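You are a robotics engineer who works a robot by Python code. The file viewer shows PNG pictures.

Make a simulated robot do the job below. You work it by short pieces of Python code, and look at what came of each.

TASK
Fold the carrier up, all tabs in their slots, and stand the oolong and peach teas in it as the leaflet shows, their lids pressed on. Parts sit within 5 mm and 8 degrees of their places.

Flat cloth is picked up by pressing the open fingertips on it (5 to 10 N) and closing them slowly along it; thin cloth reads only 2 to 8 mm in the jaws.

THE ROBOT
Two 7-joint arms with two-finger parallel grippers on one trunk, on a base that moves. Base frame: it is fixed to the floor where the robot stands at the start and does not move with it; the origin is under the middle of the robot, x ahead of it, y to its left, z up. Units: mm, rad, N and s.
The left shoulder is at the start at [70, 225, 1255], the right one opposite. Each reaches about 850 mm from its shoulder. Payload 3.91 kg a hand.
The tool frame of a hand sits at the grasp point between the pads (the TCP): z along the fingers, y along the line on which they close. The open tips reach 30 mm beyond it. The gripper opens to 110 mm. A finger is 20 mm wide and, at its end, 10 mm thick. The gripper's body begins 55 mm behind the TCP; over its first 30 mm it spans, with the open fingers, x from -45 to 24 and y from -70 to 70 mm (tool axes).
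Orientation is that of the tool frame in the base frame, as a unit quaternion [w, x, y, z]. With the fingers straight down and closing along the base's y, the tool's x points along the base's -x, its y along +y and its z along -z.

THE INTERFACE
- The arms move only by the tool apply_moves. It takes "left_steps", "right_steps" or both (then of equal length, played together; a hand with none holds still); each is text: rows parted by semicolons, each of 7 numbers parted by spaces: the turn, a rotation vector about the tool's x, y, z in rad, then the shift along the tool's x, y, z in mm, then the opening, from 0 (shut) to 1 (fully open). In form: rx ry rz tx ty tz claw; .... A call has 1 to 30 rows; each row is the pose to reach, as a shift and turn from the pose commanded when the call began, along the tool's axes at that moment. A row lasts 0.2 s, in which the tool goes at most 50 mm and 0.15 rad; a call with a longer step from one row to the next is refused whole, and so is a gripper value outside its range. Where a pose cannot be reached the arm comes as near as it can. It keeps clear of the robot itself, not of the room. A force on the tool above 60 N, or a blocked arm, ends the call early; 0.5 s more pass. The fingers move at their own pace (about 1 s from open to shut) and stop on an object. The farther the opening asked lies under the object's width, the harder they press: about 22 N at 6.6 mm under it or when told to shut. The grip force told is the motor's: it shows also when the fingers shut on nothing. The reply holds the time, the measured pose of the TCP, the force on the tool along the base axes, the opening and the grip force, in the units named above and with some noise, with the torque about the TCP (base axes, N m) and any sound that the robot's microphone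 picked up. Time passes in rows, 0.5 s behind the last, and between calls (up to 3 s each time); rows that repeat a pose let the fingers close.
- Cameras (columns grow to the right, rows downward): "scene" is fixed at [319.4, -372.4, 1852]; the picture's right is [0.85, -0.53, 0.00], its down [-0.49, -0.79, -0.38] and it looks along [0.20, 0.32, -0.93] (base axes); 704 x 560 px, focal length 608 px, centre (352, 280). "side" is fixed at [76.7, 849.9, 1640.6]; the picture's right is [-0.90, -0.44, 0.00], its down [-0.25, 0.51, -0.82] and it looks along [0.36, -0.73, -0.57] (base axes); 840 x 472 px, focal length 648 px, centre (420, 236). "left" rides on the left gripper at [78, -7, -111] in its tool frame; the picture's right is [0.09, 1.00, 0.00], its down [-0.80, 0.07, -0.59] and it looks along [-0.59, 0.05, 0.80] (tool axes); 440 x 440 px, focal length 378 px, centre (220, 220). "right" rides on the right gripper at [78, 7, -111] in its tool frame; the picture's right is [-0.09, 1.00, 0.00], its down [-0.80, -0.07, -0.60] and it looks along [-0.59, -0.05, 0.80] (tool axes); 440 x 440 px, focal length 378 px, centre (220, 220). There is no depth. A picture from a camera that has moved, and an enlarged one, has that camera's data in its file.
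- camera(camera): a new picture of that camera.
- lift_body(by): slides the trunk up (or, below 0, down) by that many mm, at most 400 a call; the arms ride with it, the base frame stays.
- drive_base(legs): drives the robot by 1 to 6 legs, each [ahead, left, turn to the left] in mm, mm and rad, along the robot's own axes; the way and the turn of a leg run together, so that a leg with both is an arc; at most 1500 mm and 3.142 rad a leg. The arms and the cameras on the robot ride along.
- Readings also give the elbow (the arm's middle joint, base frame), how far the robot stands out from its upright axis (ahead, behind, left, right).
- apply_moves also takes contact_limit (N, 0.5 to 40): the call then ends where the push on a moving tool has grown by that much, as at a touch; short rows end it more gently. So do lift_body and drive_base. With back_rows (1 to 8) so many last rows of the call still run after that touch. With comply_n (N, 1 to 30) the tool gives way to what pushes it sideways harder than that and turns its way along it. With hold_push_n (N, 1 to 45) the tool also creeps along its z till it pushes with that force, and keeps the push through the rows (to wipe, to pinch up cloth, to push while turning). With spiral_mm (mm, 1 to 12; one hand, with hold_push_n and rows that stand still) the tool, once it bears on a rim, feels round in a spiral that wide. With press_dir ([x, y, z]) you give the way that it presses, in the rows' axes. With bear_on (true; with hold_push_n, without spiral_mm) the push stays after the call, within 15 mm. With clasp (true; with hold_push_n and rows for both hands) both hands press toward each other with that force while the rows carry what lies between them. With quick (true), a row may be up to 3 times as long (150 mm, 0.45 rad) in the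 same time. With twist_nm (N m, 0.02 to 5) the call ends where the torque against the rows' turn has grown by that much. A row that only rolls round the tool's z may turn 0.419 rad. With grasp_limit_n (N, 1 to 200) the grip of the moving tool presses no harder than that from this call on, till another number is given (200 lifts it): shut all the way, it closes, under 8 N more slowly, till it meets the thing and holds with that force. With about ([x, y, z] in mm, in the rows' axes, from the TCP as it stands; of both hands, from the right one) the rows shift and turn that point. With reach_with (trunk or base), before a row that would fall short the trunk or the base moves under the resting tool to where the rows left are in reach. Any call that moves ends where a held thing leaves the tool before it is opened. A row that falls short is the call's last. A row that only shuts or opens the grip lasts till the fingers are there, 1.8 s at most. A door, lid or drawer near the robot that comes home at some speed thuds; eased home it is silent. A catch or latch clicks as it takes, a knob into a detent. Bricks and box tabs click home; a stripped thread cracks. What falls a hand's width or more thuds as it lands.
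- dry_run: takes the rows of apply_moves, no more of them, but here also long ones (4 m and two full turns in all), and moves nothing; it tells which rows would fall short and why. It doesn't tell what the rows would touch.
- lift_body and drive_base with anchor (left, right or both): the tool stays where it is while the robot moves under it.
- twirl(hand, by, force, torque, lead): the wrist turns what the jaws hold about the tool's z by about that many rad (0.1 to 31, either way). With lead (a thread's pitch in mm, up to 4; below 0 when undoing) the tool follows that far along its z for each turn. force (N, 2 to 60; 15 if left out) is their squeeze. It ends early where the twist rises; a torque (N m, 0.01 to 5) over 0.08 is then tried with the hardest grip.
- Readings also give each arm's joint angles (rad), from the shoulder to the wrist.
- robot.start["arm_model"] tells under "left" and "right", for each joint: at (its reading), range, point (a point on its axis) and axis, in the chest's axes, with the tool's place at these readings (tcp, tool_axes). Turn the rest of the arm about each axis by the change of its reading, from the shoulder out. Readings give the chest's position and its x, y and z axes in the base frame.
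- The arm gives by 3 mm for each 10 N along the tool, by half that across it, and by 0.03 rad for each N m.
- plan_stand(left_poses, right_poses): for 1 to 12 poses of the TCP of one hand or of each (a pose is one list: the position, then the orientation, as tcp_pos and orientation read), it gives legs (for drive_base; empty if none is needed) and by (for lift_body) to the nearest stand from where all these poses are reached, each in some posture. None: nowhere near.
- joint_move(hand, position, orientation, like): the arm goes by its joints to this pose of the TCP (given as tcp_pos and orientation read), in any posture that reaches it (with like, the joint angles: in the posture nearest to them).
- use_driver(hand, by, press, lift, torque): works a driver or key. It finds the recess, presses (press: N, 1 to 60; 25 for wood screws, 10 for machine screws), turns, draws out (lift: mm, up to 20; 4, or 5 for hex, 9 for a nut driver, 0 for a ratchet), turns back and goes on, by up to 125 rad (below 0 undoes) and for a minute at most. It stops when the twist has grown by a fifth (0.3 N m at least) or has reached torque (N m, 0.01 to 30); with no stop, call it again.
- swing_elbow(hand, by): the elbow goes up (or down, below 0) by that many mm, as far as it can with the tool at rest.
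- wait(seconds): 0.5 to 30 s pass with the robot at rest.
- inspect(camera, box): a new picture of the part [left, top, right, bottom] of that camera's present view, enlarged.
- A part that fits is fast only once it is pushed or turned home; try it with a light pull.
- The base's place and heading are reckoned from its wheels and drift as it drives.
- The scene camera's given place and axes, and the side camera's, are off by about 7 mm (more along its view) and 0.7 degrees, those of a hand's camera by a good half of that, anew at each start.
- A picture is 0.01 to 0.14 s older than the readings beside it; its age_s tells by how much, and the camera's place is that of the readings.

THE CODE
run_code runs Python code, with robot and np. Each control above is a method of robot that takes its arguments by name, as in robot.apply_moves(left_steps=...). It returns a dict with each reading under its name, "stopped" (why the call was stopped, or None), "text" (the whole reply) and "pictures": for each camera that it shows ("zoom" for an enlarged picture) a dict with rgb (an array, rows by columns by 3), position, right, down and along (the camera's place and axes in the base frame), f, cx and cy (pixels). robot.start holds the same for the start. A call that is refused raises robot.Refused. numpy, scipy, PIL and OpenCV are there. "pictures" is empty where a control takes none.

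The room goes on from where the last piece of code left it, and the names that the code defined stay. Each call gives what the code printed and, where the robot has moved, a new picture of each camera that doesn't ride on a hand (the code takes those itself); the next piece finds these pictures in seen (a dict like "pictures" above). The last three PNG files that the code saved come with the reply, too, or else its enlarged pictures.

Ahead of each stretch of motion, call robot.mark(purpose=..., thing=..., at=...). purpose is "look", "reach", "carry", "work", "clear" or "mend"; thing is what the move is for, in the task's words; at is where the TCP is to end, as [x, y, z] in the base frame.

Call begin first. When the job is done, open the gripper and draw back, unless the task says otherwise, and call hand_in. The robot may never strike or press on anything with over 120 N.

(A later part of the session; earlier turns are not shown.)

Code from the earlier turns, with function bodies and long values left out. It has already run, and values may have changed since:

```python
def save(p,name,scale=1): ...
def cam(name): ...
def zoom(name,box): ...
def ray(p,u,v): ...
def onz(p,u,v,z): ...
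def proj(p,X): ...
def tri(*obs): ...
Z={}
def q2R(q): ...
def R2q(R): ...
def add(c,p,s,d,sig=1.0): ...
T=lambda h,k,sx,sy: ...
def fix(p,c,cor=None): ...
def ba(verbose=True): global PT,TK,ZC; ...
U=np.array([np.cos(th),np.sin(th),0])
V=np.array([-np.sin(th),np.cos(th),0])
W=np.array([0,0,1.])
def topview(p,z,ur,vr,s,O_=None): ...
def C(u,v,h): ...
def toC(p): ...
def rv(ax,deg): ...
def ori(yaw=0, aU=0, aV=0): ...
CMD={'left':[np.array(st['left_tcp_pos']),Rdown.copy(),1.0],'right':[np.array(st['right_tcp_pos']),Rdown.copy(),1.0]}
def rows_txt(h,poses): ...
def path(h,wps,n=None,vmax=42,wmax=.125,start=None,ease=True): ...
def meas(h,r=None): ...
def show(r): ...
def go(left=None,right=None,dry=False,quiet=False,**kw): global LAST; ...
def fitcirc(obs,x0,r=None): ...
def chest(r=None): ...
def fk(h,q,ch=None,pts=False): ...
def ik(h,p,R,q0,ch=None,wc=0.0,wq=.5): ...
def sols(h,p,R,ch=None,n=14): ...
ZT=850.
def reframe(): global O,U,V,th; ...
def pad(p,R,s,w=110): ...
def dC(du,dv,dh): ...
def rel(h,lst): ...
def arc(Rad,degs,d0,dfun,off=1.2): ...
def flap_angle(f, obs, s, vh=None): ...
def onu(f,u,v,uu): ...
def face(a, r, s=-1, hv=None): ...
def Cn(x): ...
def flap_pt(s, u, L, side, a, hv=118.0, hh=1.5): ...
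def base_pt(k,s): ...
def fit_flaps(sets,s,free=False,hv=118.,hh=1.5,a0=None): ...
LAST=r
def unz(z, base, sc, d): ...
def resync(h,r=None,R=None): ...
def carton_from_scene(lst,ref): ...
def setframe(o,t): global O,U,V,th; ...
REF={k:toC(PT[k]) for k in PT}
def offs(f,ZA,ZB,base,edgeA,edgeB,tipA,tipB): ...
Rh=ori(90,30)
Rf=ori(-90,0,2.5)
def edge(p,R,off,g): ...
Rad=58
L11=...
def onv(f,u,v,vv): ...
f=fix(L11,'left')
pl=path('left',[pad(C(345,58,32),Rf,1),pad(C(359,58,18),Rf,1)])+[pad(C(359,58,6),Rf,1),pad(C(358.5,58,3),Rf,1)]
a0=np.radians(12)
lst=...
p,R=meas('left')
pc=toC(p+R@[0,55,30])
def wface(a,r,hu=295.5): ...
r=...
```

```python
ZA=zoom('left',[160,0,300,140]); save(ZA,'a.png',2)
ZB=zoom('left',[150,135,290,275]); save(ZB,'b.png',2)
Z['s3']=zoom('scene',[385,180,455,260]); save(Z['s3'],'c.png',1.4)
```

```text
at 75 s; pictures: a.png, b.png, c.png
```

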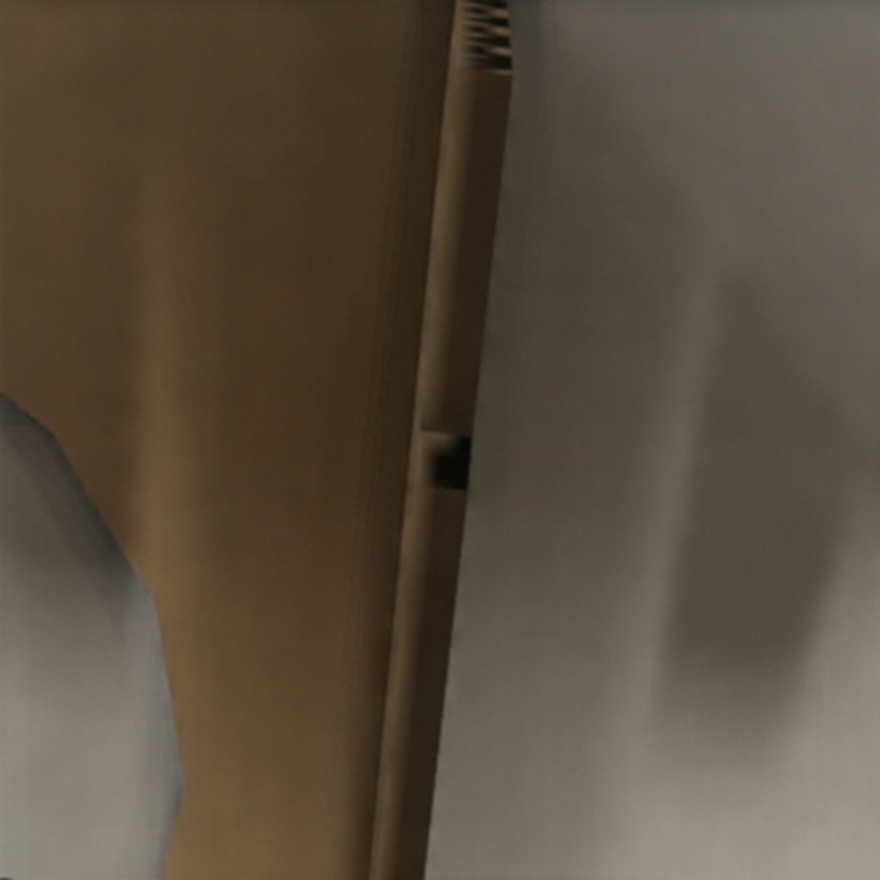

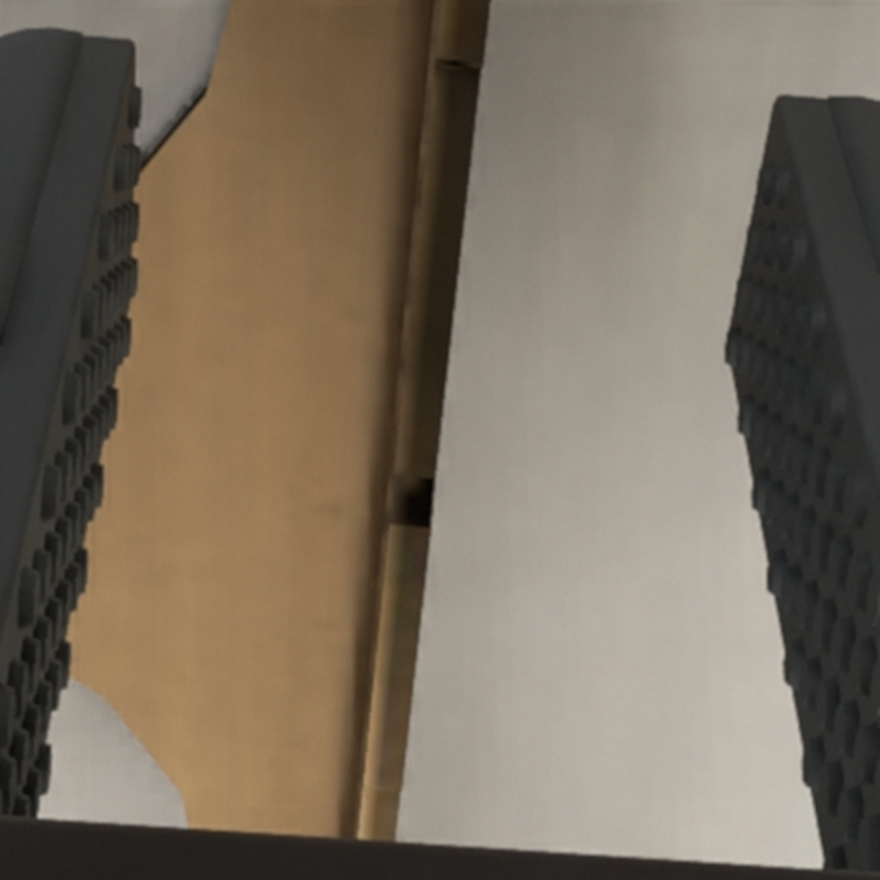

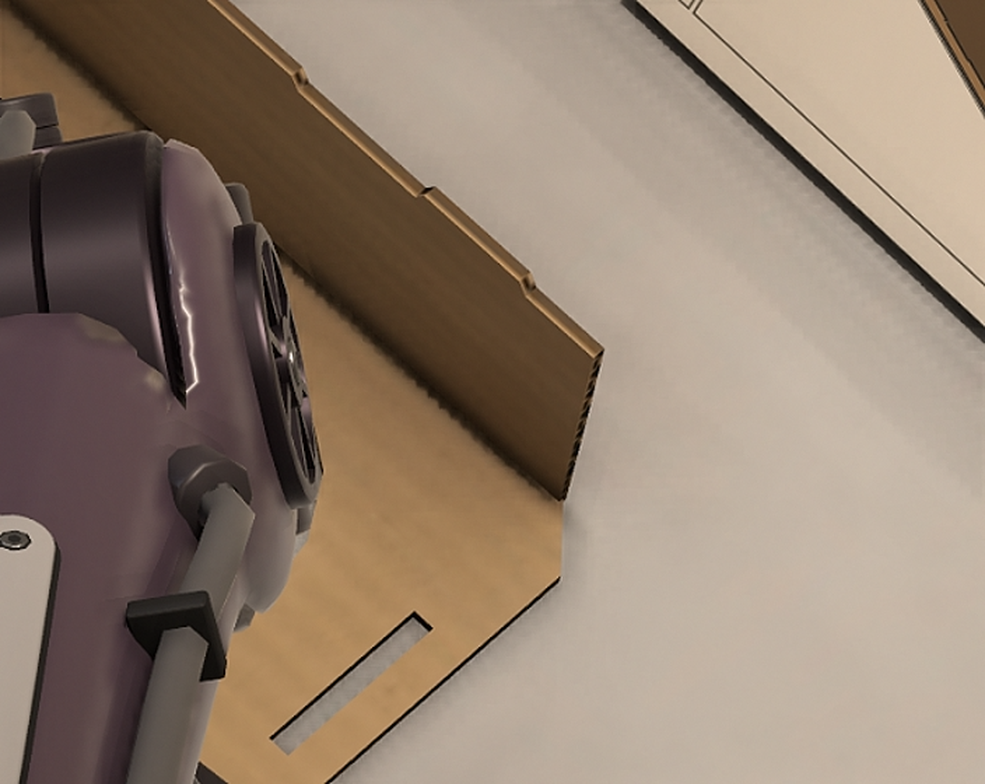

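```python
def cz(z,name,sc,u,v,h): return toC(onz(fix(z,name),(u+.5)/sc,(v+.5)/sc,ZT+h)).round(2)
print('outer top',cz(ZA,'left',2,512,73,59.4),cz(ZA,'left',2,471,437,59.4),cz(ZA,'left',2,425,878,62.2),cz(ZB,'left',2,433,480,59.4),cz(ZB,'left',2,398,838,59.4))
print('inner top',cz(ZA,'left',2,463,70,59.4),cz(ZA,'left',2,422,431,59.4),cz(ZB,'left',2,389,524,62.2))
print('inner root',cz(ZA,'left',2,455,0,2.7),cz(ZA,'left',2,410,450,2.7),cz(ZA,'left',2,368,878,2.7),cz(ZB,'left',2,432,0,2.7),cz(ZB,'left',2,357,838,2.7))
print('hole',cz(ZA,'left',2,157,603,2.7),cz(ZA,'left',2,183,785,2.7),cz(ZA,'left',2,53,431,2.7))
f=fix(Z['s3'],'scene'); a=toC(onz(f,562/1.4,501/1.4,852.7)); print(a, onv(f,595/1.4,359/1.4,a[1]),onv(f,604/1.4,350/1.4,a[1]))
print('cam',toC(fix(ZA,'left')['position']))
```

```text
outer top [298.35 119.25  59.4 ] [298.38 102.31  59.4 ] [298.55  78.67  62.2 ] [298.45  45.1   59.4 ] [298.89  12.47  59.4 ]
inner top [295.99 119.14  59.4 ] [295.79 102.35  59.4 ] [295.81  43.18  62.2 ]
inner root [295.57 116.36   2.7 ] [295.57  86.66   2.7 ] [295.63  51.82   2.7 ] [295.49  54.45   2.7 ] [296.41 -41.48   2.7 ]
hole [276.94  73.07   2.7 ] [279.7   58.31   2.7 ] [268.56  85.23   2.7 ]
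[ 294.26277051 -116.39154336    2.7       ] [ 294.21896746 -116.39154336   58.73794545] [ 296.40939219 -116.39154336   59.31511984]
cam [294.57048769 135.00704381 189.53044217]
at 75 s; pictures: none, as the robot has not moved
```

```python
Rb=ori(0,0,-55); print('z.U',Rb[:,2]@U,'x',Rb[:,0]@np.stack([U,V,W],1))
Rg=ori(-90,0,2)
def rw(deg,lean): return rv(W,deg)@ori(0,0,-lean)
gb=90/110
pr=path('right',[(C(164,-13,52),Rh,1),(C(105,-25,68),rw(48,33),gb),(C(45,-30,52),rw(10,48),gb),edge(C(29,-30,8),Rb,[10,0,30],gb)])
pl0=path('left',[pad(C(308,25,44),Rg,1,78),pad(C(304,0,20),Rg,1,78),pad(C(303,0,4),Rg,1,78)],n=7)
pl=[tuple(CMD['left'])]*(len(pr)-len(pl0))+pl0
print(len(pr))
go(left=pl,right=pr,dry=True)
q=np.array(LAST['right_joint angles'])
for p_,R_,g_ in pr:
    q,e=ik('right',p_,R_,q,wc=1); J=fk('right',q,pts=True)[2]
    print(q.round(2),round(e,1),'elbow',J[3].round(0),'cam',toC(p_+R_@[88,7,-105]).round(0))
```

```text
z.U 0.8191520442889917 x [-5.73576436e-01  3.14722411e-17 -8.19152044e-01]
15
15 rows: every row is in reach
[ 1.48  0.14 -1.93  1.1  -0.8   0.44  0.89] 0.0 elbow [ 364. -248. 1228.] cam [ 159. -140.   90.]
[ 1.44  0.21 -1.79  1.18 -0.89  0.33  0.89] 0.0 elbow [ 361. -268. 1218.] cam [ 146. -143.  101.]
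[ 1.39  0.3  -1.7   1.31 -0.89  0.18  1.  ] 0.0 elbow [ 354. -294. 1206.] cam [ 120. -144.  105.]
[ 1.34  0.38 -1.64  1.44 -0.89  0.04  1.12] 0.0 elbow [ 345. -315. 1196.] cam [  93. -142.  108.]
[ 1.29  0.43 -1.59  1.55 -0.88 -0.09  1.25] 0.0 elbow [ 337. -332. 1185.] cam [  66. -136.  109.]
[ 1.25  0.48 -1.55  1.65 -0.88 -0.23  1.37] 0.0 elbow [ 328. -344. 1174.] cam [  39. -128.  109.]
[ 1.19  0.51 -1.52  1.73 -0.88 -0.36  1.5 ] 0.0 elbow [ 320. -352. 1163.] cam [  14. -119.  108.]
[ 1.11  0.54 -1.47  1.82 -0.84 -0.52  1.55] 0.0 elbow [ 306. -362. 1144.] cam [  -8. -109.  102.]
[ 0.99  0.57 -1.4   1.9  -0.79 -0.69  1.57] 0.0 elbow [ 288. -369. 1120.] cam [-29. -97.  94.]
[ 0.85  0.59 -1.34  1.96 -0.68 -0.86  1.53] 0.0 elbow [ 267. -374. 1094.] cam [-47. -84.  84.]
[ 0.76  0.6  -1.36  2.01 -0.47 -1.    1.44] 0.0 elbow [ 248. -378. 1078.] cam [-65. -70.  74.]
[ 0.76  0.62 -1.51  2.05 -0.11 -1.11  1.31] 0.0 elbow [ 245. -381. 1077.] cam [-82. -55.  62.]
[ 0.88  0.56 -1.83  2.05  0.45 -1.21  1.12] 0.0 elbow [ 268. -368. 1090.] cam [-101.  -40.   47.]
[ 1.13  0.39 -2.22  2.01  0.82 -1.34  1.19] 0.0 elbow [ 318. -322. 1129.] cam [-118.  -28.   30.]
[ 1.26  0.28 -2.36  2.01  0.72 -1.43  1.49] 0.0 elbow [ 341. -294. 1160.] cam [-126.  -23.   22.]
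at 75 s; pictures: scene, side
```

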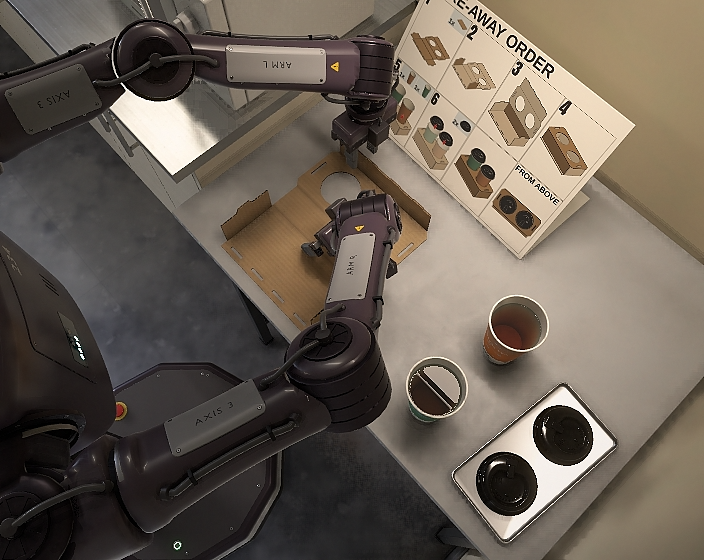

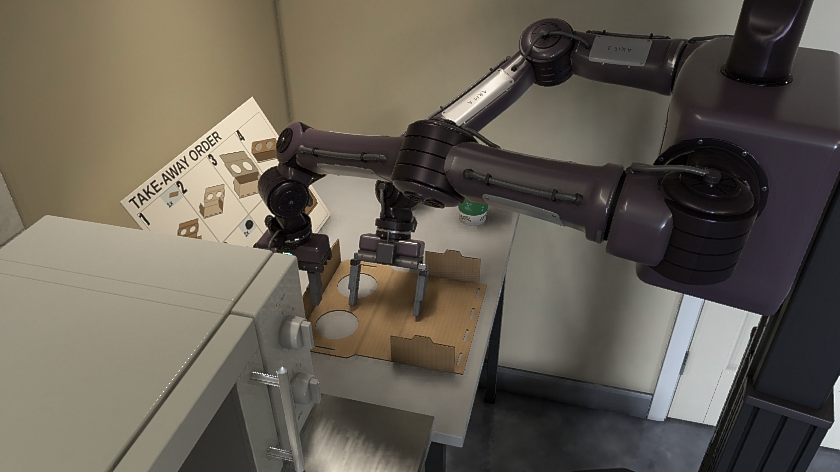

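```python
p,R,g=CMD['left']; s0=(p,R,78/110)
pl0=path('left',[pad(C(312,25,42),Rg,1,78),pad(C(305,0,20),Rg,1,78),pad(C(304,0,5),Rg,1,78)],n=8,start=s0)
pl=[s0]*(len(pr)-len(pl0))+pl0
robot.mark(purpose='reach',thing='carrier base to hold it (right hand), outer edge of the top panel (left hand)',at=pl[-1][0].tolist())
r=go(left=pl,right=pr)
p,R=meas('right'); print('edges',toC(p+R@[10,50,30]),toC(p+R@[10,-50,30]), r['right_joint angles'], r['right_elbow'])
robot.mark(purpose='work',thing='carrier base, hold it down',at=(CMD['right'][0]+dC(0,0,-5)).tolist())
r=go(right=[tuple(CMD['right'])]*4,hold_push_n=28,bear_on=True,press_dir=(Rb.T@-W).tolist()); resync('right',R=Rb)
p,R=meas('right'); print('edges',toC(p+R@[10,50,30]),toC(p+R@[10,-50,30]))
p,R=meas('left'); print('pad',toC(p+R@[0,39,30]))
L14=cam('left'); save(L14,'a.png',2); R17=cam('right'); save(R17,'b.png',2)
```

```text
t 79.4 stopped: None
  left tcpC [2.668e+02 2.000e-01 3.670e+01] err [0.7 0.2 0.4] rot [-0.08  0.29 -0.03] F [ 1.1 -0.3 -0.1] w 78.2 gf 0.0
  right tcpC [  8.  -32.8  27.3] err [-2.2 -2.8 -6.1] rot [ 0.01 -0.5  -0.4 ] F [-0.7 -0.4  6.1] w 90.6 gf 0.0
  | left joints allow a turn about the tool's z of: [4.189, -2.443]
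  | right joints allow a turn about the tool's z of: [3.316, -3.84]
edges [27.37475735 17.11583502  2.07800659] [ 26.68116928 -82.88175734   2.05659276] [1.33, 0.269, -2.26, 2.04, -0.152, -1.468, 2.278] [352.3, -288.3, 1180.4]
t 80.3 stopped: None
  left tcpC [265.2   0.3  38.5] err [-0.9  0.3  2.2] rot [-0.08  0.29 -0.03] F [-0.1  0.4 -0.5] w 78.2 gf 0.0
  right tcpC [  8.6 -31.1  27.9] err [0. 0. 0.] rot [ 0.08 -1.38 -0.71] F [-0.3  0.3 26.8] w 90.6 gf 0.4
  | right joints allow a turn about the tool's z of: [3.316, -3.665]
edges [28.7037914  18.73271329  3.03716444] [ 27.47075677 -81.25957622   2.88997577]
pad [3.02946577e+02 2.20272532e-01 6.96535236e+00]
at 80 s; pictures: scene, side, a.png, b.png
```

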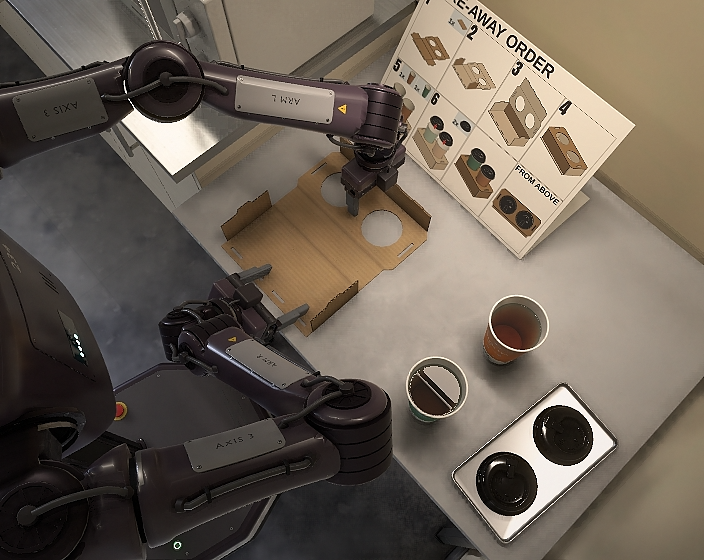

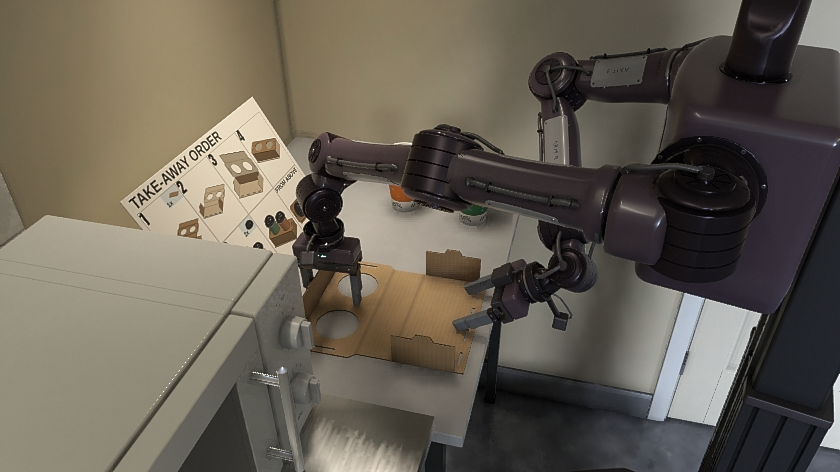

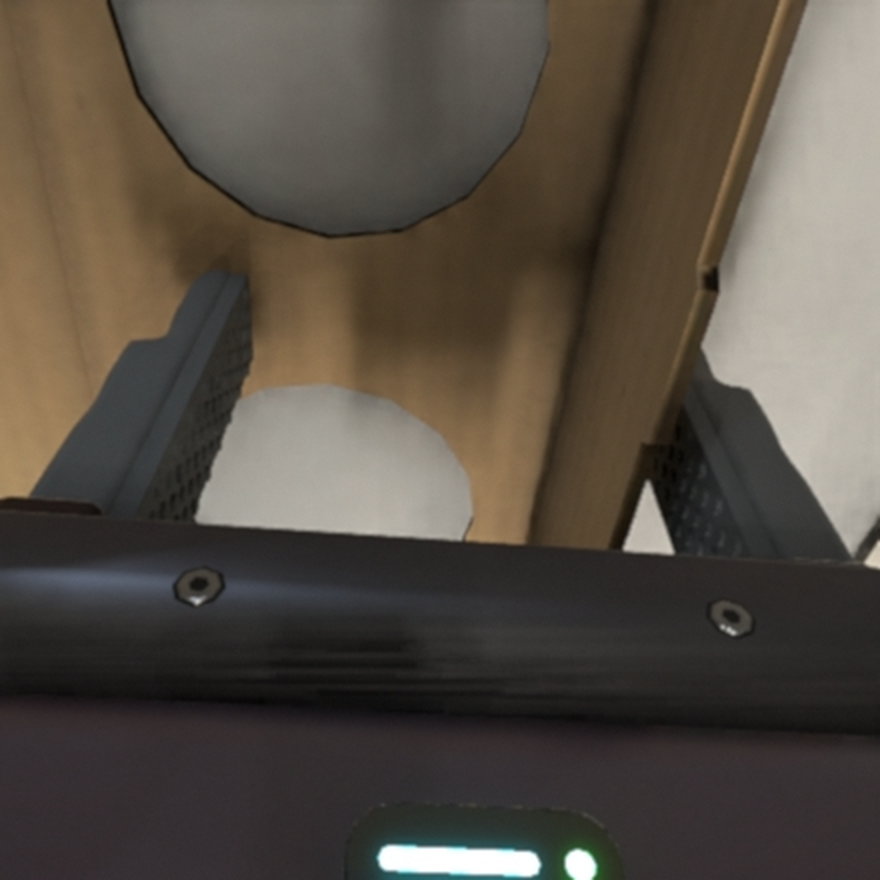

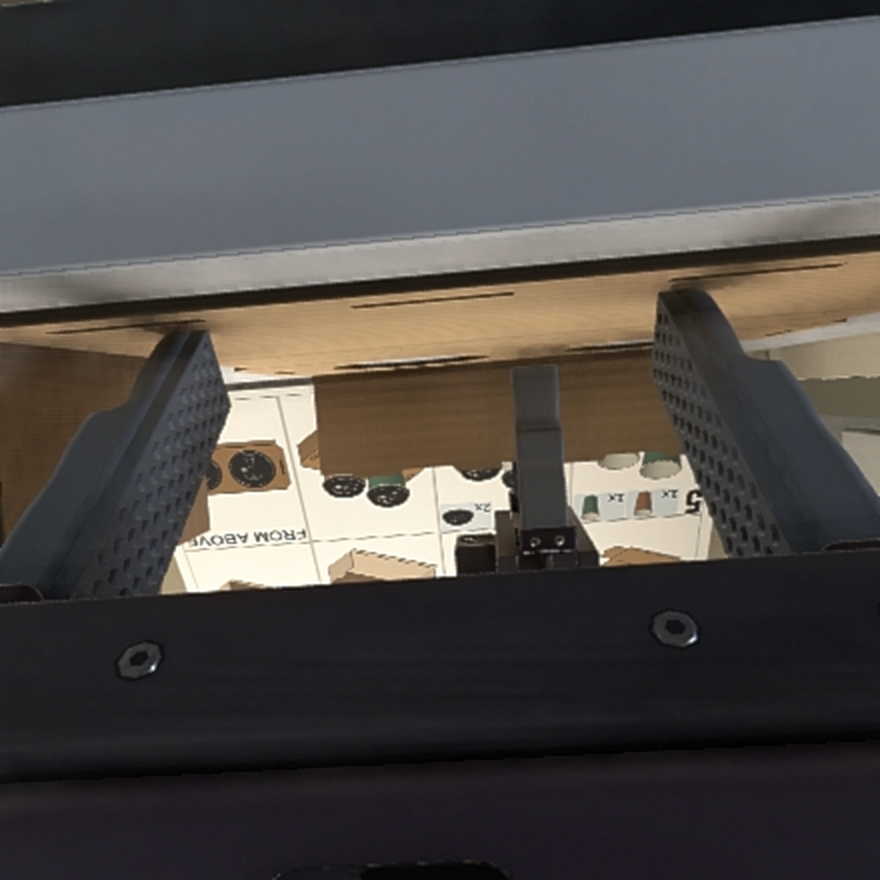

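```python
f=fix(L14,'left'); print('root',toC(onz(f,652/2,3/2,852.7)).round(1),toC(onz(f,529/2,540/2,852.7)).round(1),'outer top',toC(onz(f,719/2,268/2,909.4)).round(1))
Z['s4']=zoom('scene',[200,170,440,345]); save(Z['s4'],'a.png',1.5)
Rg=ori(-90,0,3.1)
p,R=meas('left'); e=p-CMD['left'][0]
rows=[pad(C(u,0,h)-e,Rg,1,78) for u,h in[(302.5,4),(302,2.2),(302,1.5),(302,.9),(302,.3),(302,-.3),(302,-.9),(302,-1.5)]]
robot.mark(purpose='reach',thing='outer edge of the top panel',at=rows[4][0].tolist())
r=go(left=rows,contact_limit=3); CMD['left'][1]=Rg
p,R=meas('left'); print('pad',toC(p+R@[0,39,30]),'near',toC(p+R@[0,-39,30]))
```

```text
root [294.2  66.6   2.7] [293.9 -58.9   2.7] outer top [297.4  44.2  59.4]
t 82.1 stopped: stopped in row 6 (left hand): the force on the tool changed by as much as was asked; the commanded pose now lies on the row's line, as far along as the tool got
  left tcpC [265.2  -1.4  32.5] err [0. 0. 0.] rot [0. 0. 0.] F [ 1.  -0.7  1.4] w 78.7 gf 0.4
  right tcpC [  9.  -30.9  27.9] err [-1.6  0.2  5.3] rot [ 0.06 -1.54 -0.7 ] F [ 0.5 -0.2 25.6] w 90.6 gf 0.2
  | left joints allow a turn about the tool's z of: [4.189, -2.269]
  | stopped in row 6 (left hand): the force on the tool changed by as much as was asked; the commanded pose now lies on the row's line, as far along as the tool got
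pad [302.68216271  -1.43924518   0.58961974] near [224.77952507  -1.39160208   4.48535829]
at 82 s; pictures: scene, side, a.png
```

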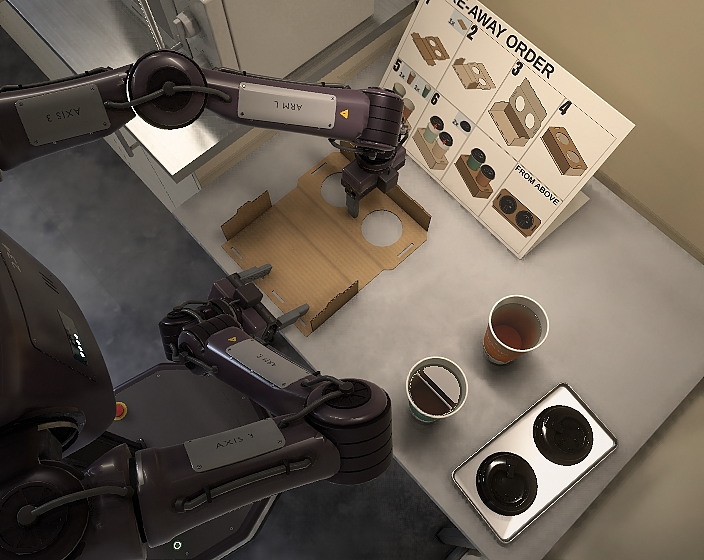

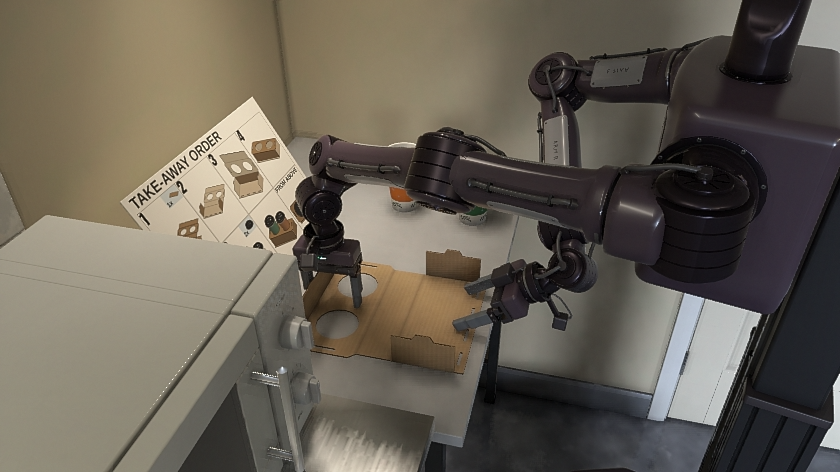

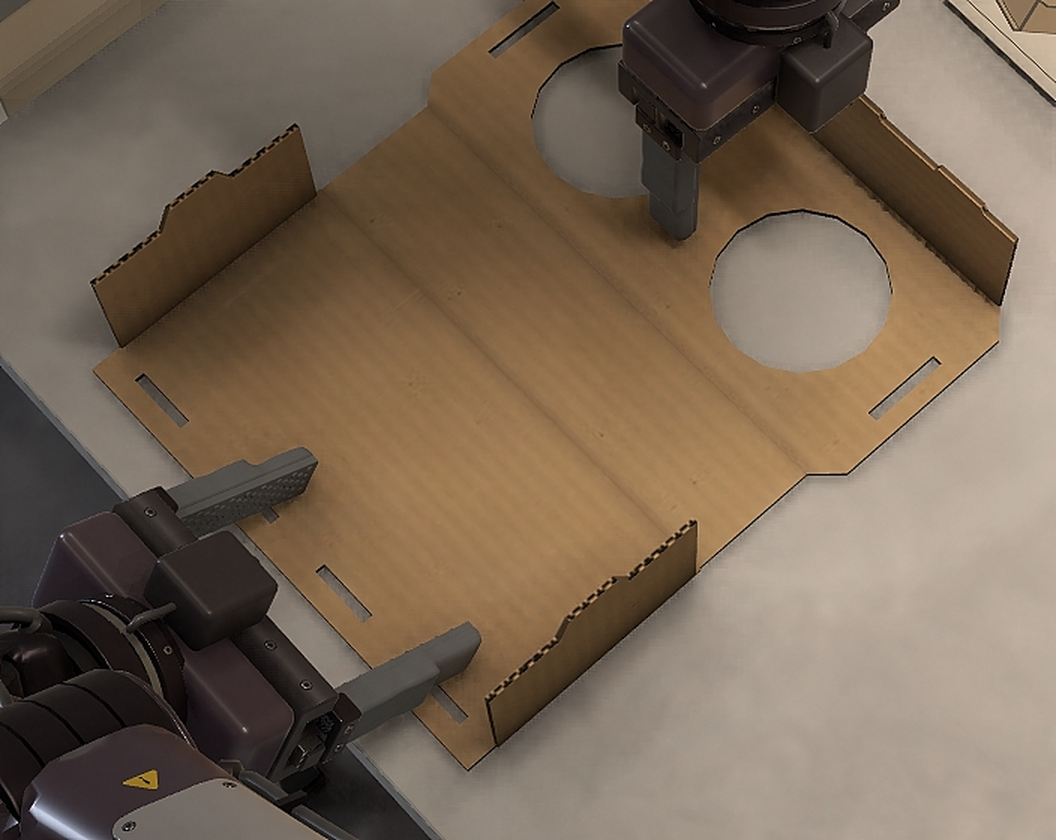

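```python
o,t=carton_from_scene([(Z['s4'],1.5,dict(base_nL=(93,371),base_nR=(469,770),topR_n=(807,474),topR_n2=(847,474),topR_f2=(998,342),topL_n=(428,105)))],REF); print(toC([o[0],o[1],853]))
robot.mark(purpose='work',thing='rear wall and top panel, fold them up and over',at=C(-10,0,95).tolist())
Rad=114
lst=[(-4,1,0),(-6,1,-.2)]+[(-6.5,1,-.2)]*3+[(-6.5-Rad*(1-np.cos(np.radians(a))),1,Rad*np.sin(np.radians(a))) for a in(.7,2,5,9,13,17)]
r=go(left=rel('left',lst),hold_push_n=9,press_dir=(CMD['left'][1].T@-U).tolist())
p,R=meas('left'); pc=toC(p+R@[0,39,30]); print('pad',pc); resync('left',R=Rg)
save(cam('left'),'a.png',2)
Z['d4']=zoom('side',[290,240,500,380]); save(Z['d4'],'b.png',1.3)
Z['s5']=zoom('scene',[340,160,460,300]); save(Z['s5'],'c.png',1.4)
```

```text
origin [369.6  48.4] yaw 12.25 res 0.6
[-0.21238328 -0.77514073  3.        ]
t 84.7 stopped: None
  left tcpC [253.9   2.3  66.1] err [0. 0. 0.] rot [-0.08 -0.81  0.13] F [7.  0.5 0.6] w 79.9 gf 3.1
  right tcpC [  9.6 -30.7  26.2] err [-0.9  0.5  3.6] rot [ 0.06 -1.54 -0.7 ] F [-0.2 -0.2 26.7] w 90.6 gf 0.1
  | left joints allow a turn about the tool's z of: [4.363, -2.269]
pad [291.62233934   2.36981769  34.56550376]
at 85 s; pictures: scene, side, a.png, b.png, c.png
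```

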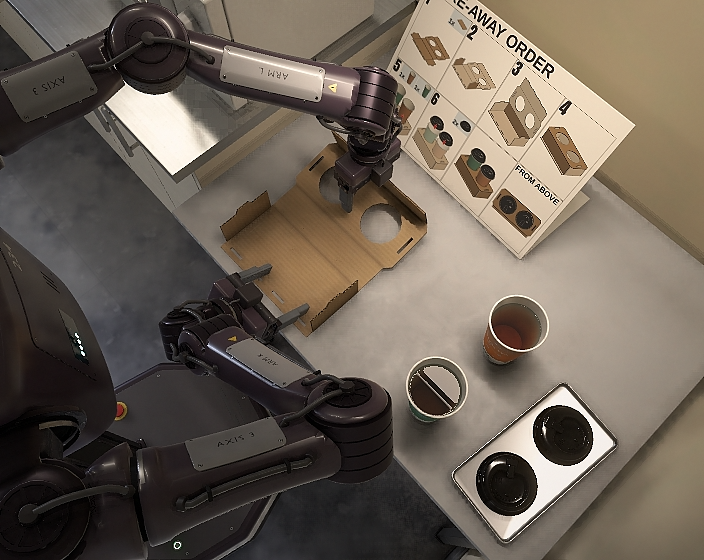

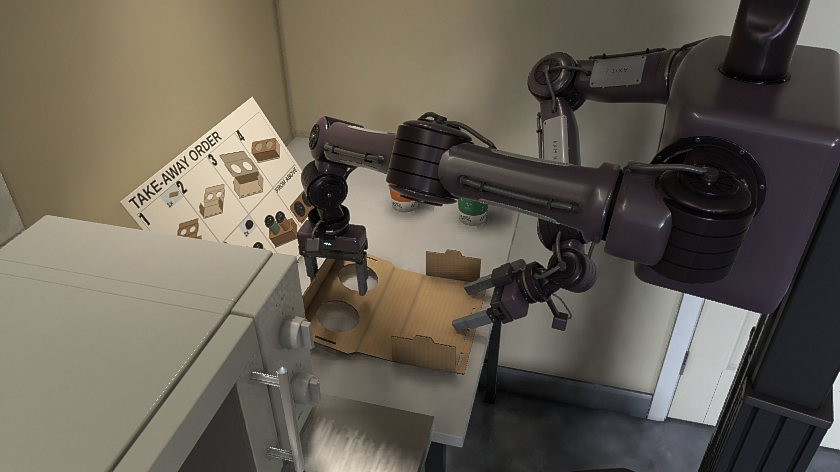

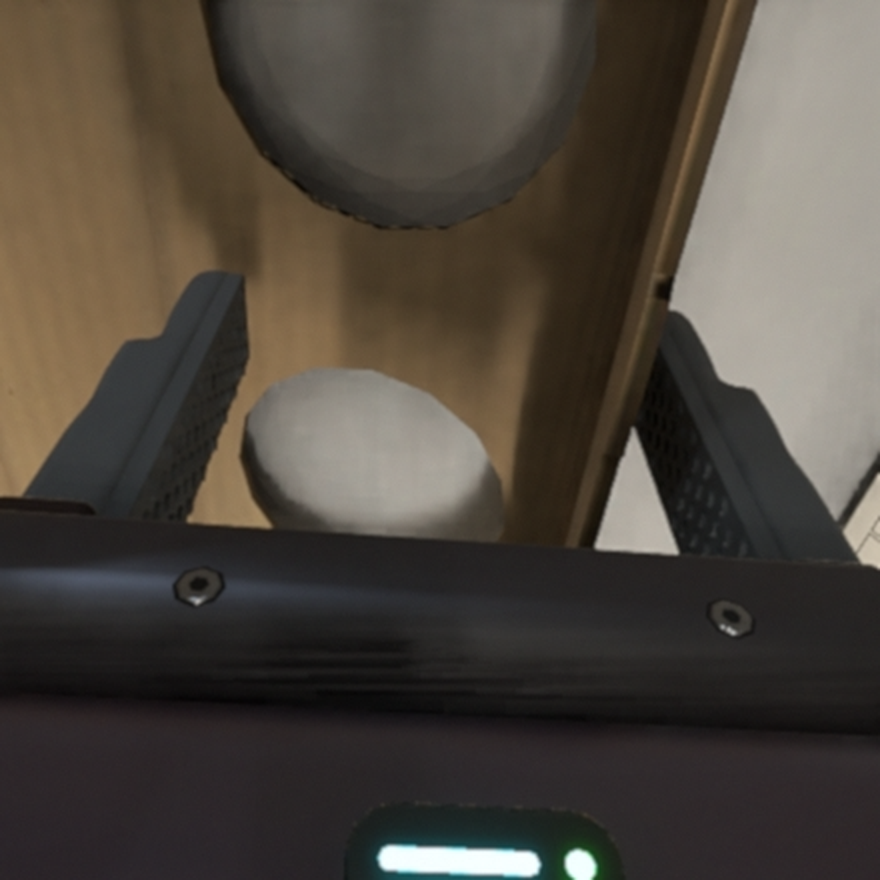

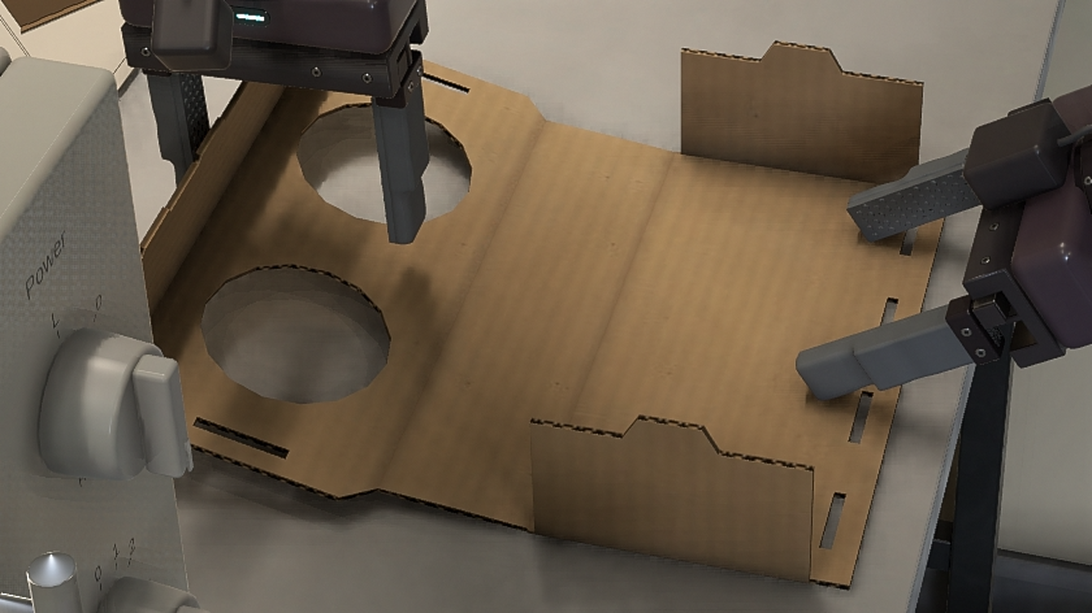

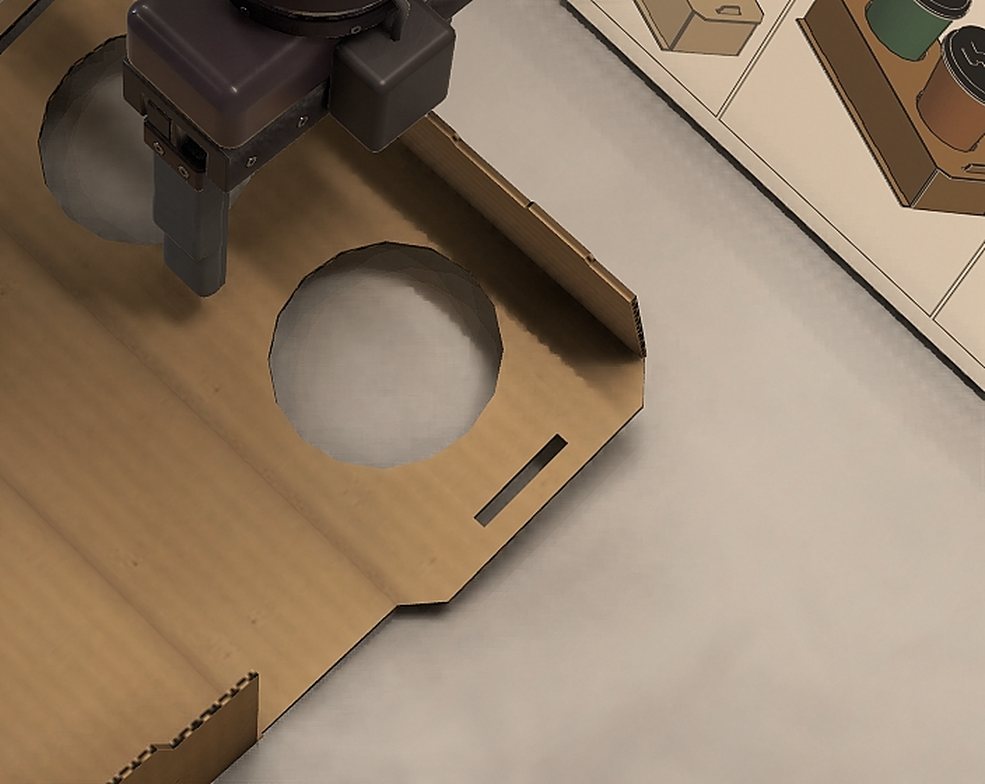

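```python
def cmdpad(h,w,s=1): 
    p,R,g=CMD[h]; return toC(p+R@[0,s*w/2,30])
c=cmdpad('left',78); print(c,np.hypot(c[0]-123.8,c[2]-1.4),np.degrees(np.arctan2(c[2]-1.4,c[0]-123.8)))
def polar(ps,r): t=np.radians(ps); return 123.8+r*np.cos(t),1.4+r*np.sin(t)
rows=[pad(C(*(lambda q:(q[0],c[1],q[1]))(polar(ps,r))),Rg,1,78) for ps,r in[(13,168.5),(17,167.5),(23,166.5),(30,166),(38,165.5),(46,165.5),(54,165.5),(61,165.5),(67,165.5),(71,165.5)]]
go(left=rows,dry=True)
r=go(left=rows)
p,R=meas('left'); print('pad',toC(p+R@[0,39,30]))
L15=cam('left'); save(L15,'a.png',2)
Z['d4']=zoom('side',[290,180,500,380]); save(Z['d4'],'b.png',1.3)
z=zoom('left',[250,110,400,260]); save(z,'c.png',2)
```

```text
[290.12190964   2.24627547  33.81310129] 169.45083877049706 11.027680652338205
10 rows: every row is in reach
t 87.3 stopped: None
  left tcpC [138.1   3.  191.9] err [-2.3  0.8  2. ] rot [-0.1  -0.24 -0.03] F [1.6 0.6 0.8] w 78.5 gf 0.9
  right tcpC [  9.5 -30.7  26.1] err [-1.1  0.4  3.5] rot [-0.   -1.63 -0.61] F [ 0.1  0.1 27.8] w 90.6 gf 0.1
  | left joints allow a turn about the tool's z of: [4.712, -1.571]
pad [175.53464662   2.95497273 159.98961974]
at 87 s; pictures: scene, side, a.png, b.png, c.png
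```

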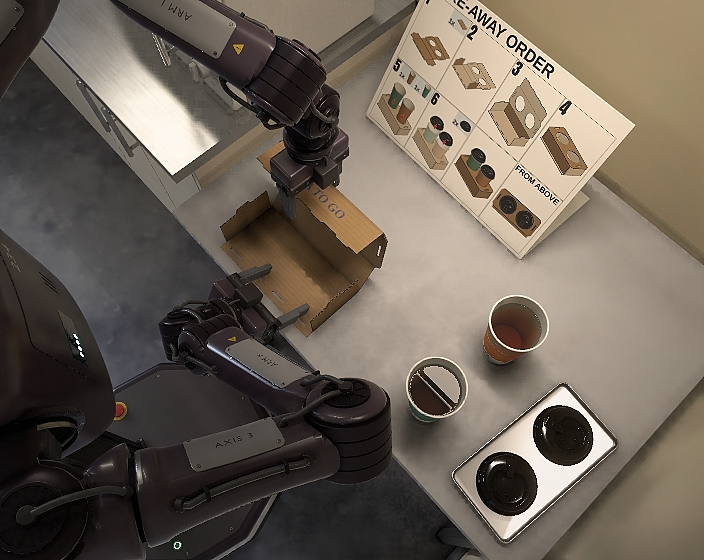

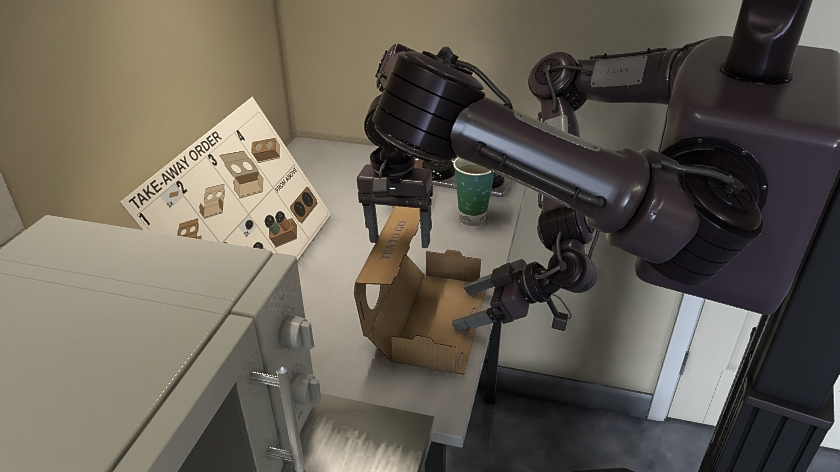

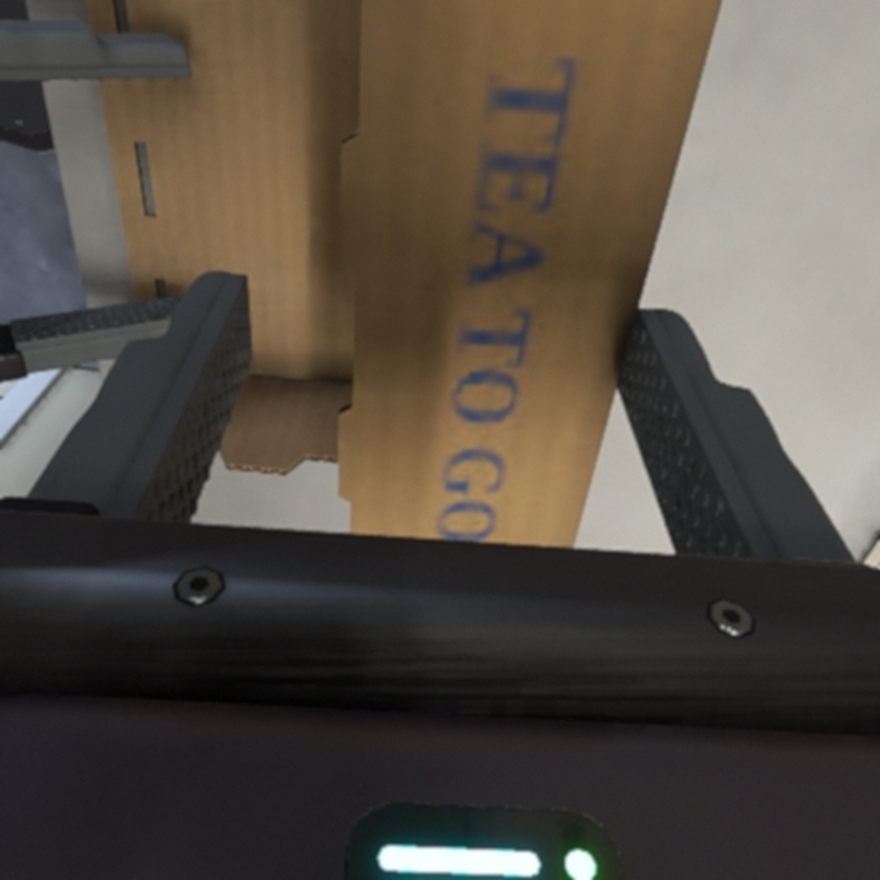

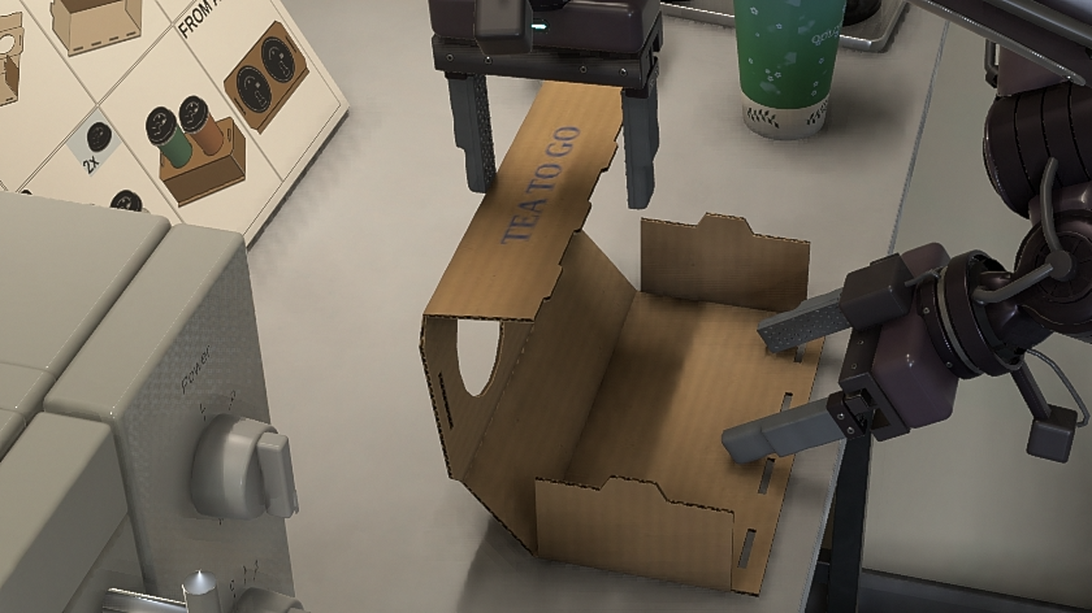

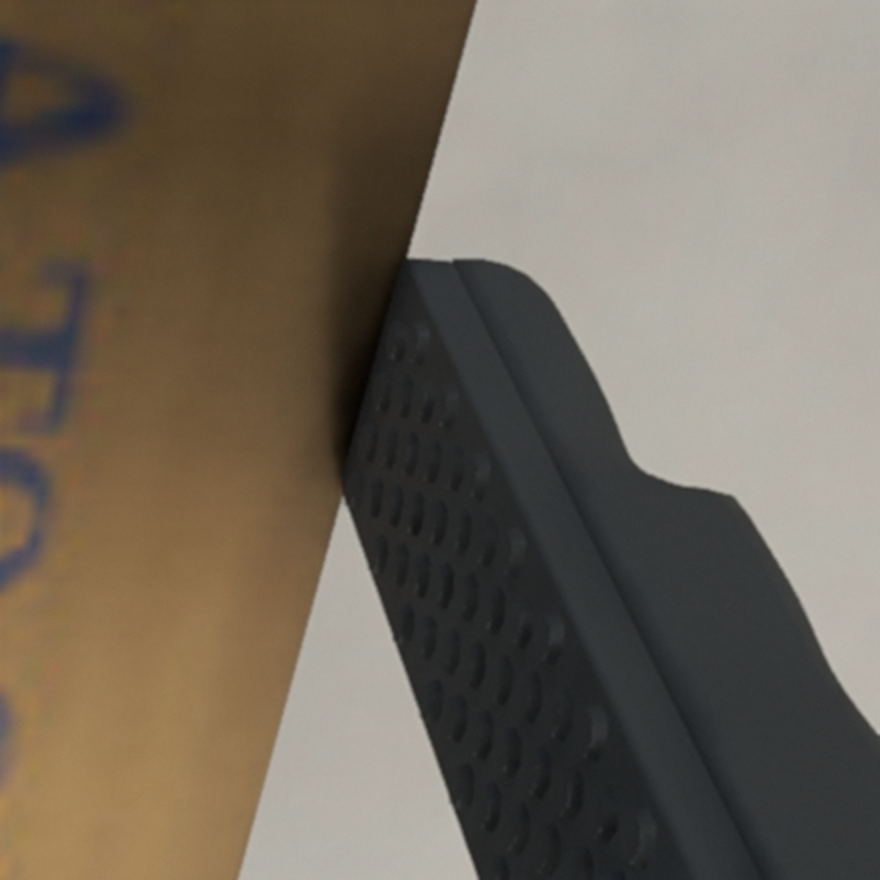

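```python
f=fix(Z['d4'],'side')
for k,(u,v) in dict(H1=(535,553),H2=(462,480),H3=(425,317),tip=(535,320)).items(): print(k,onv(f,u/1.3,v/1.3,117.3).round(1))
rows=[pad(C(*(lambda q:(q[0],1,q[1]))(polar(ps,r))),Rg,1,78) for ps,r in[(74,164.5),(80,164),(87,163.5),(94,163.5),(100,163.5),(105,163.5),(108,163.5)]]
go(left=rows,dry=True)
r=go(left=rows)
p,R=meas('left'); print('pad',toC(p+R@[0,39,30]))
L15=cam('left'); save(L15,'a.png',2)
Z['d4']=zoom('side',[330,190,530,385]); save(Z['d4'],'b.png',1.6)
z=zoom('left',[250,110,400,260]); save(z,'c.png',2)
```

```text
H1 [120.9 117.3   3.5]
H2 [159.9 117.3  48.4]
H3 [173.7 117.3 157.2]
tip [116.  117.3 166.7]
7 rows: every row is in reach
t 89.6 stopped: None
  left tcpC [ 35.9  -1.8 188.2] err [-0.1 -2.8 -0.8] rot [-0.01 -0.17 -0.03] F [ 0.3 -0.3  0.3] w 78.3 gf 0.0
  right tcpC [  9.5 -30.8  26.1] err [-1.1  0.3  3.5] rot [-0.   -1.63 -0.61] F [-0.8 -0.3 27.8] w 90.6 gf 0.0
  | left joints allow a turn about the tool's z of: [5.061, -1.222]
pad [ 73.26932313  -1.78197774 156.24257021]
at 90 s; pictures: scene, side, a.png, b.png, c.png
```

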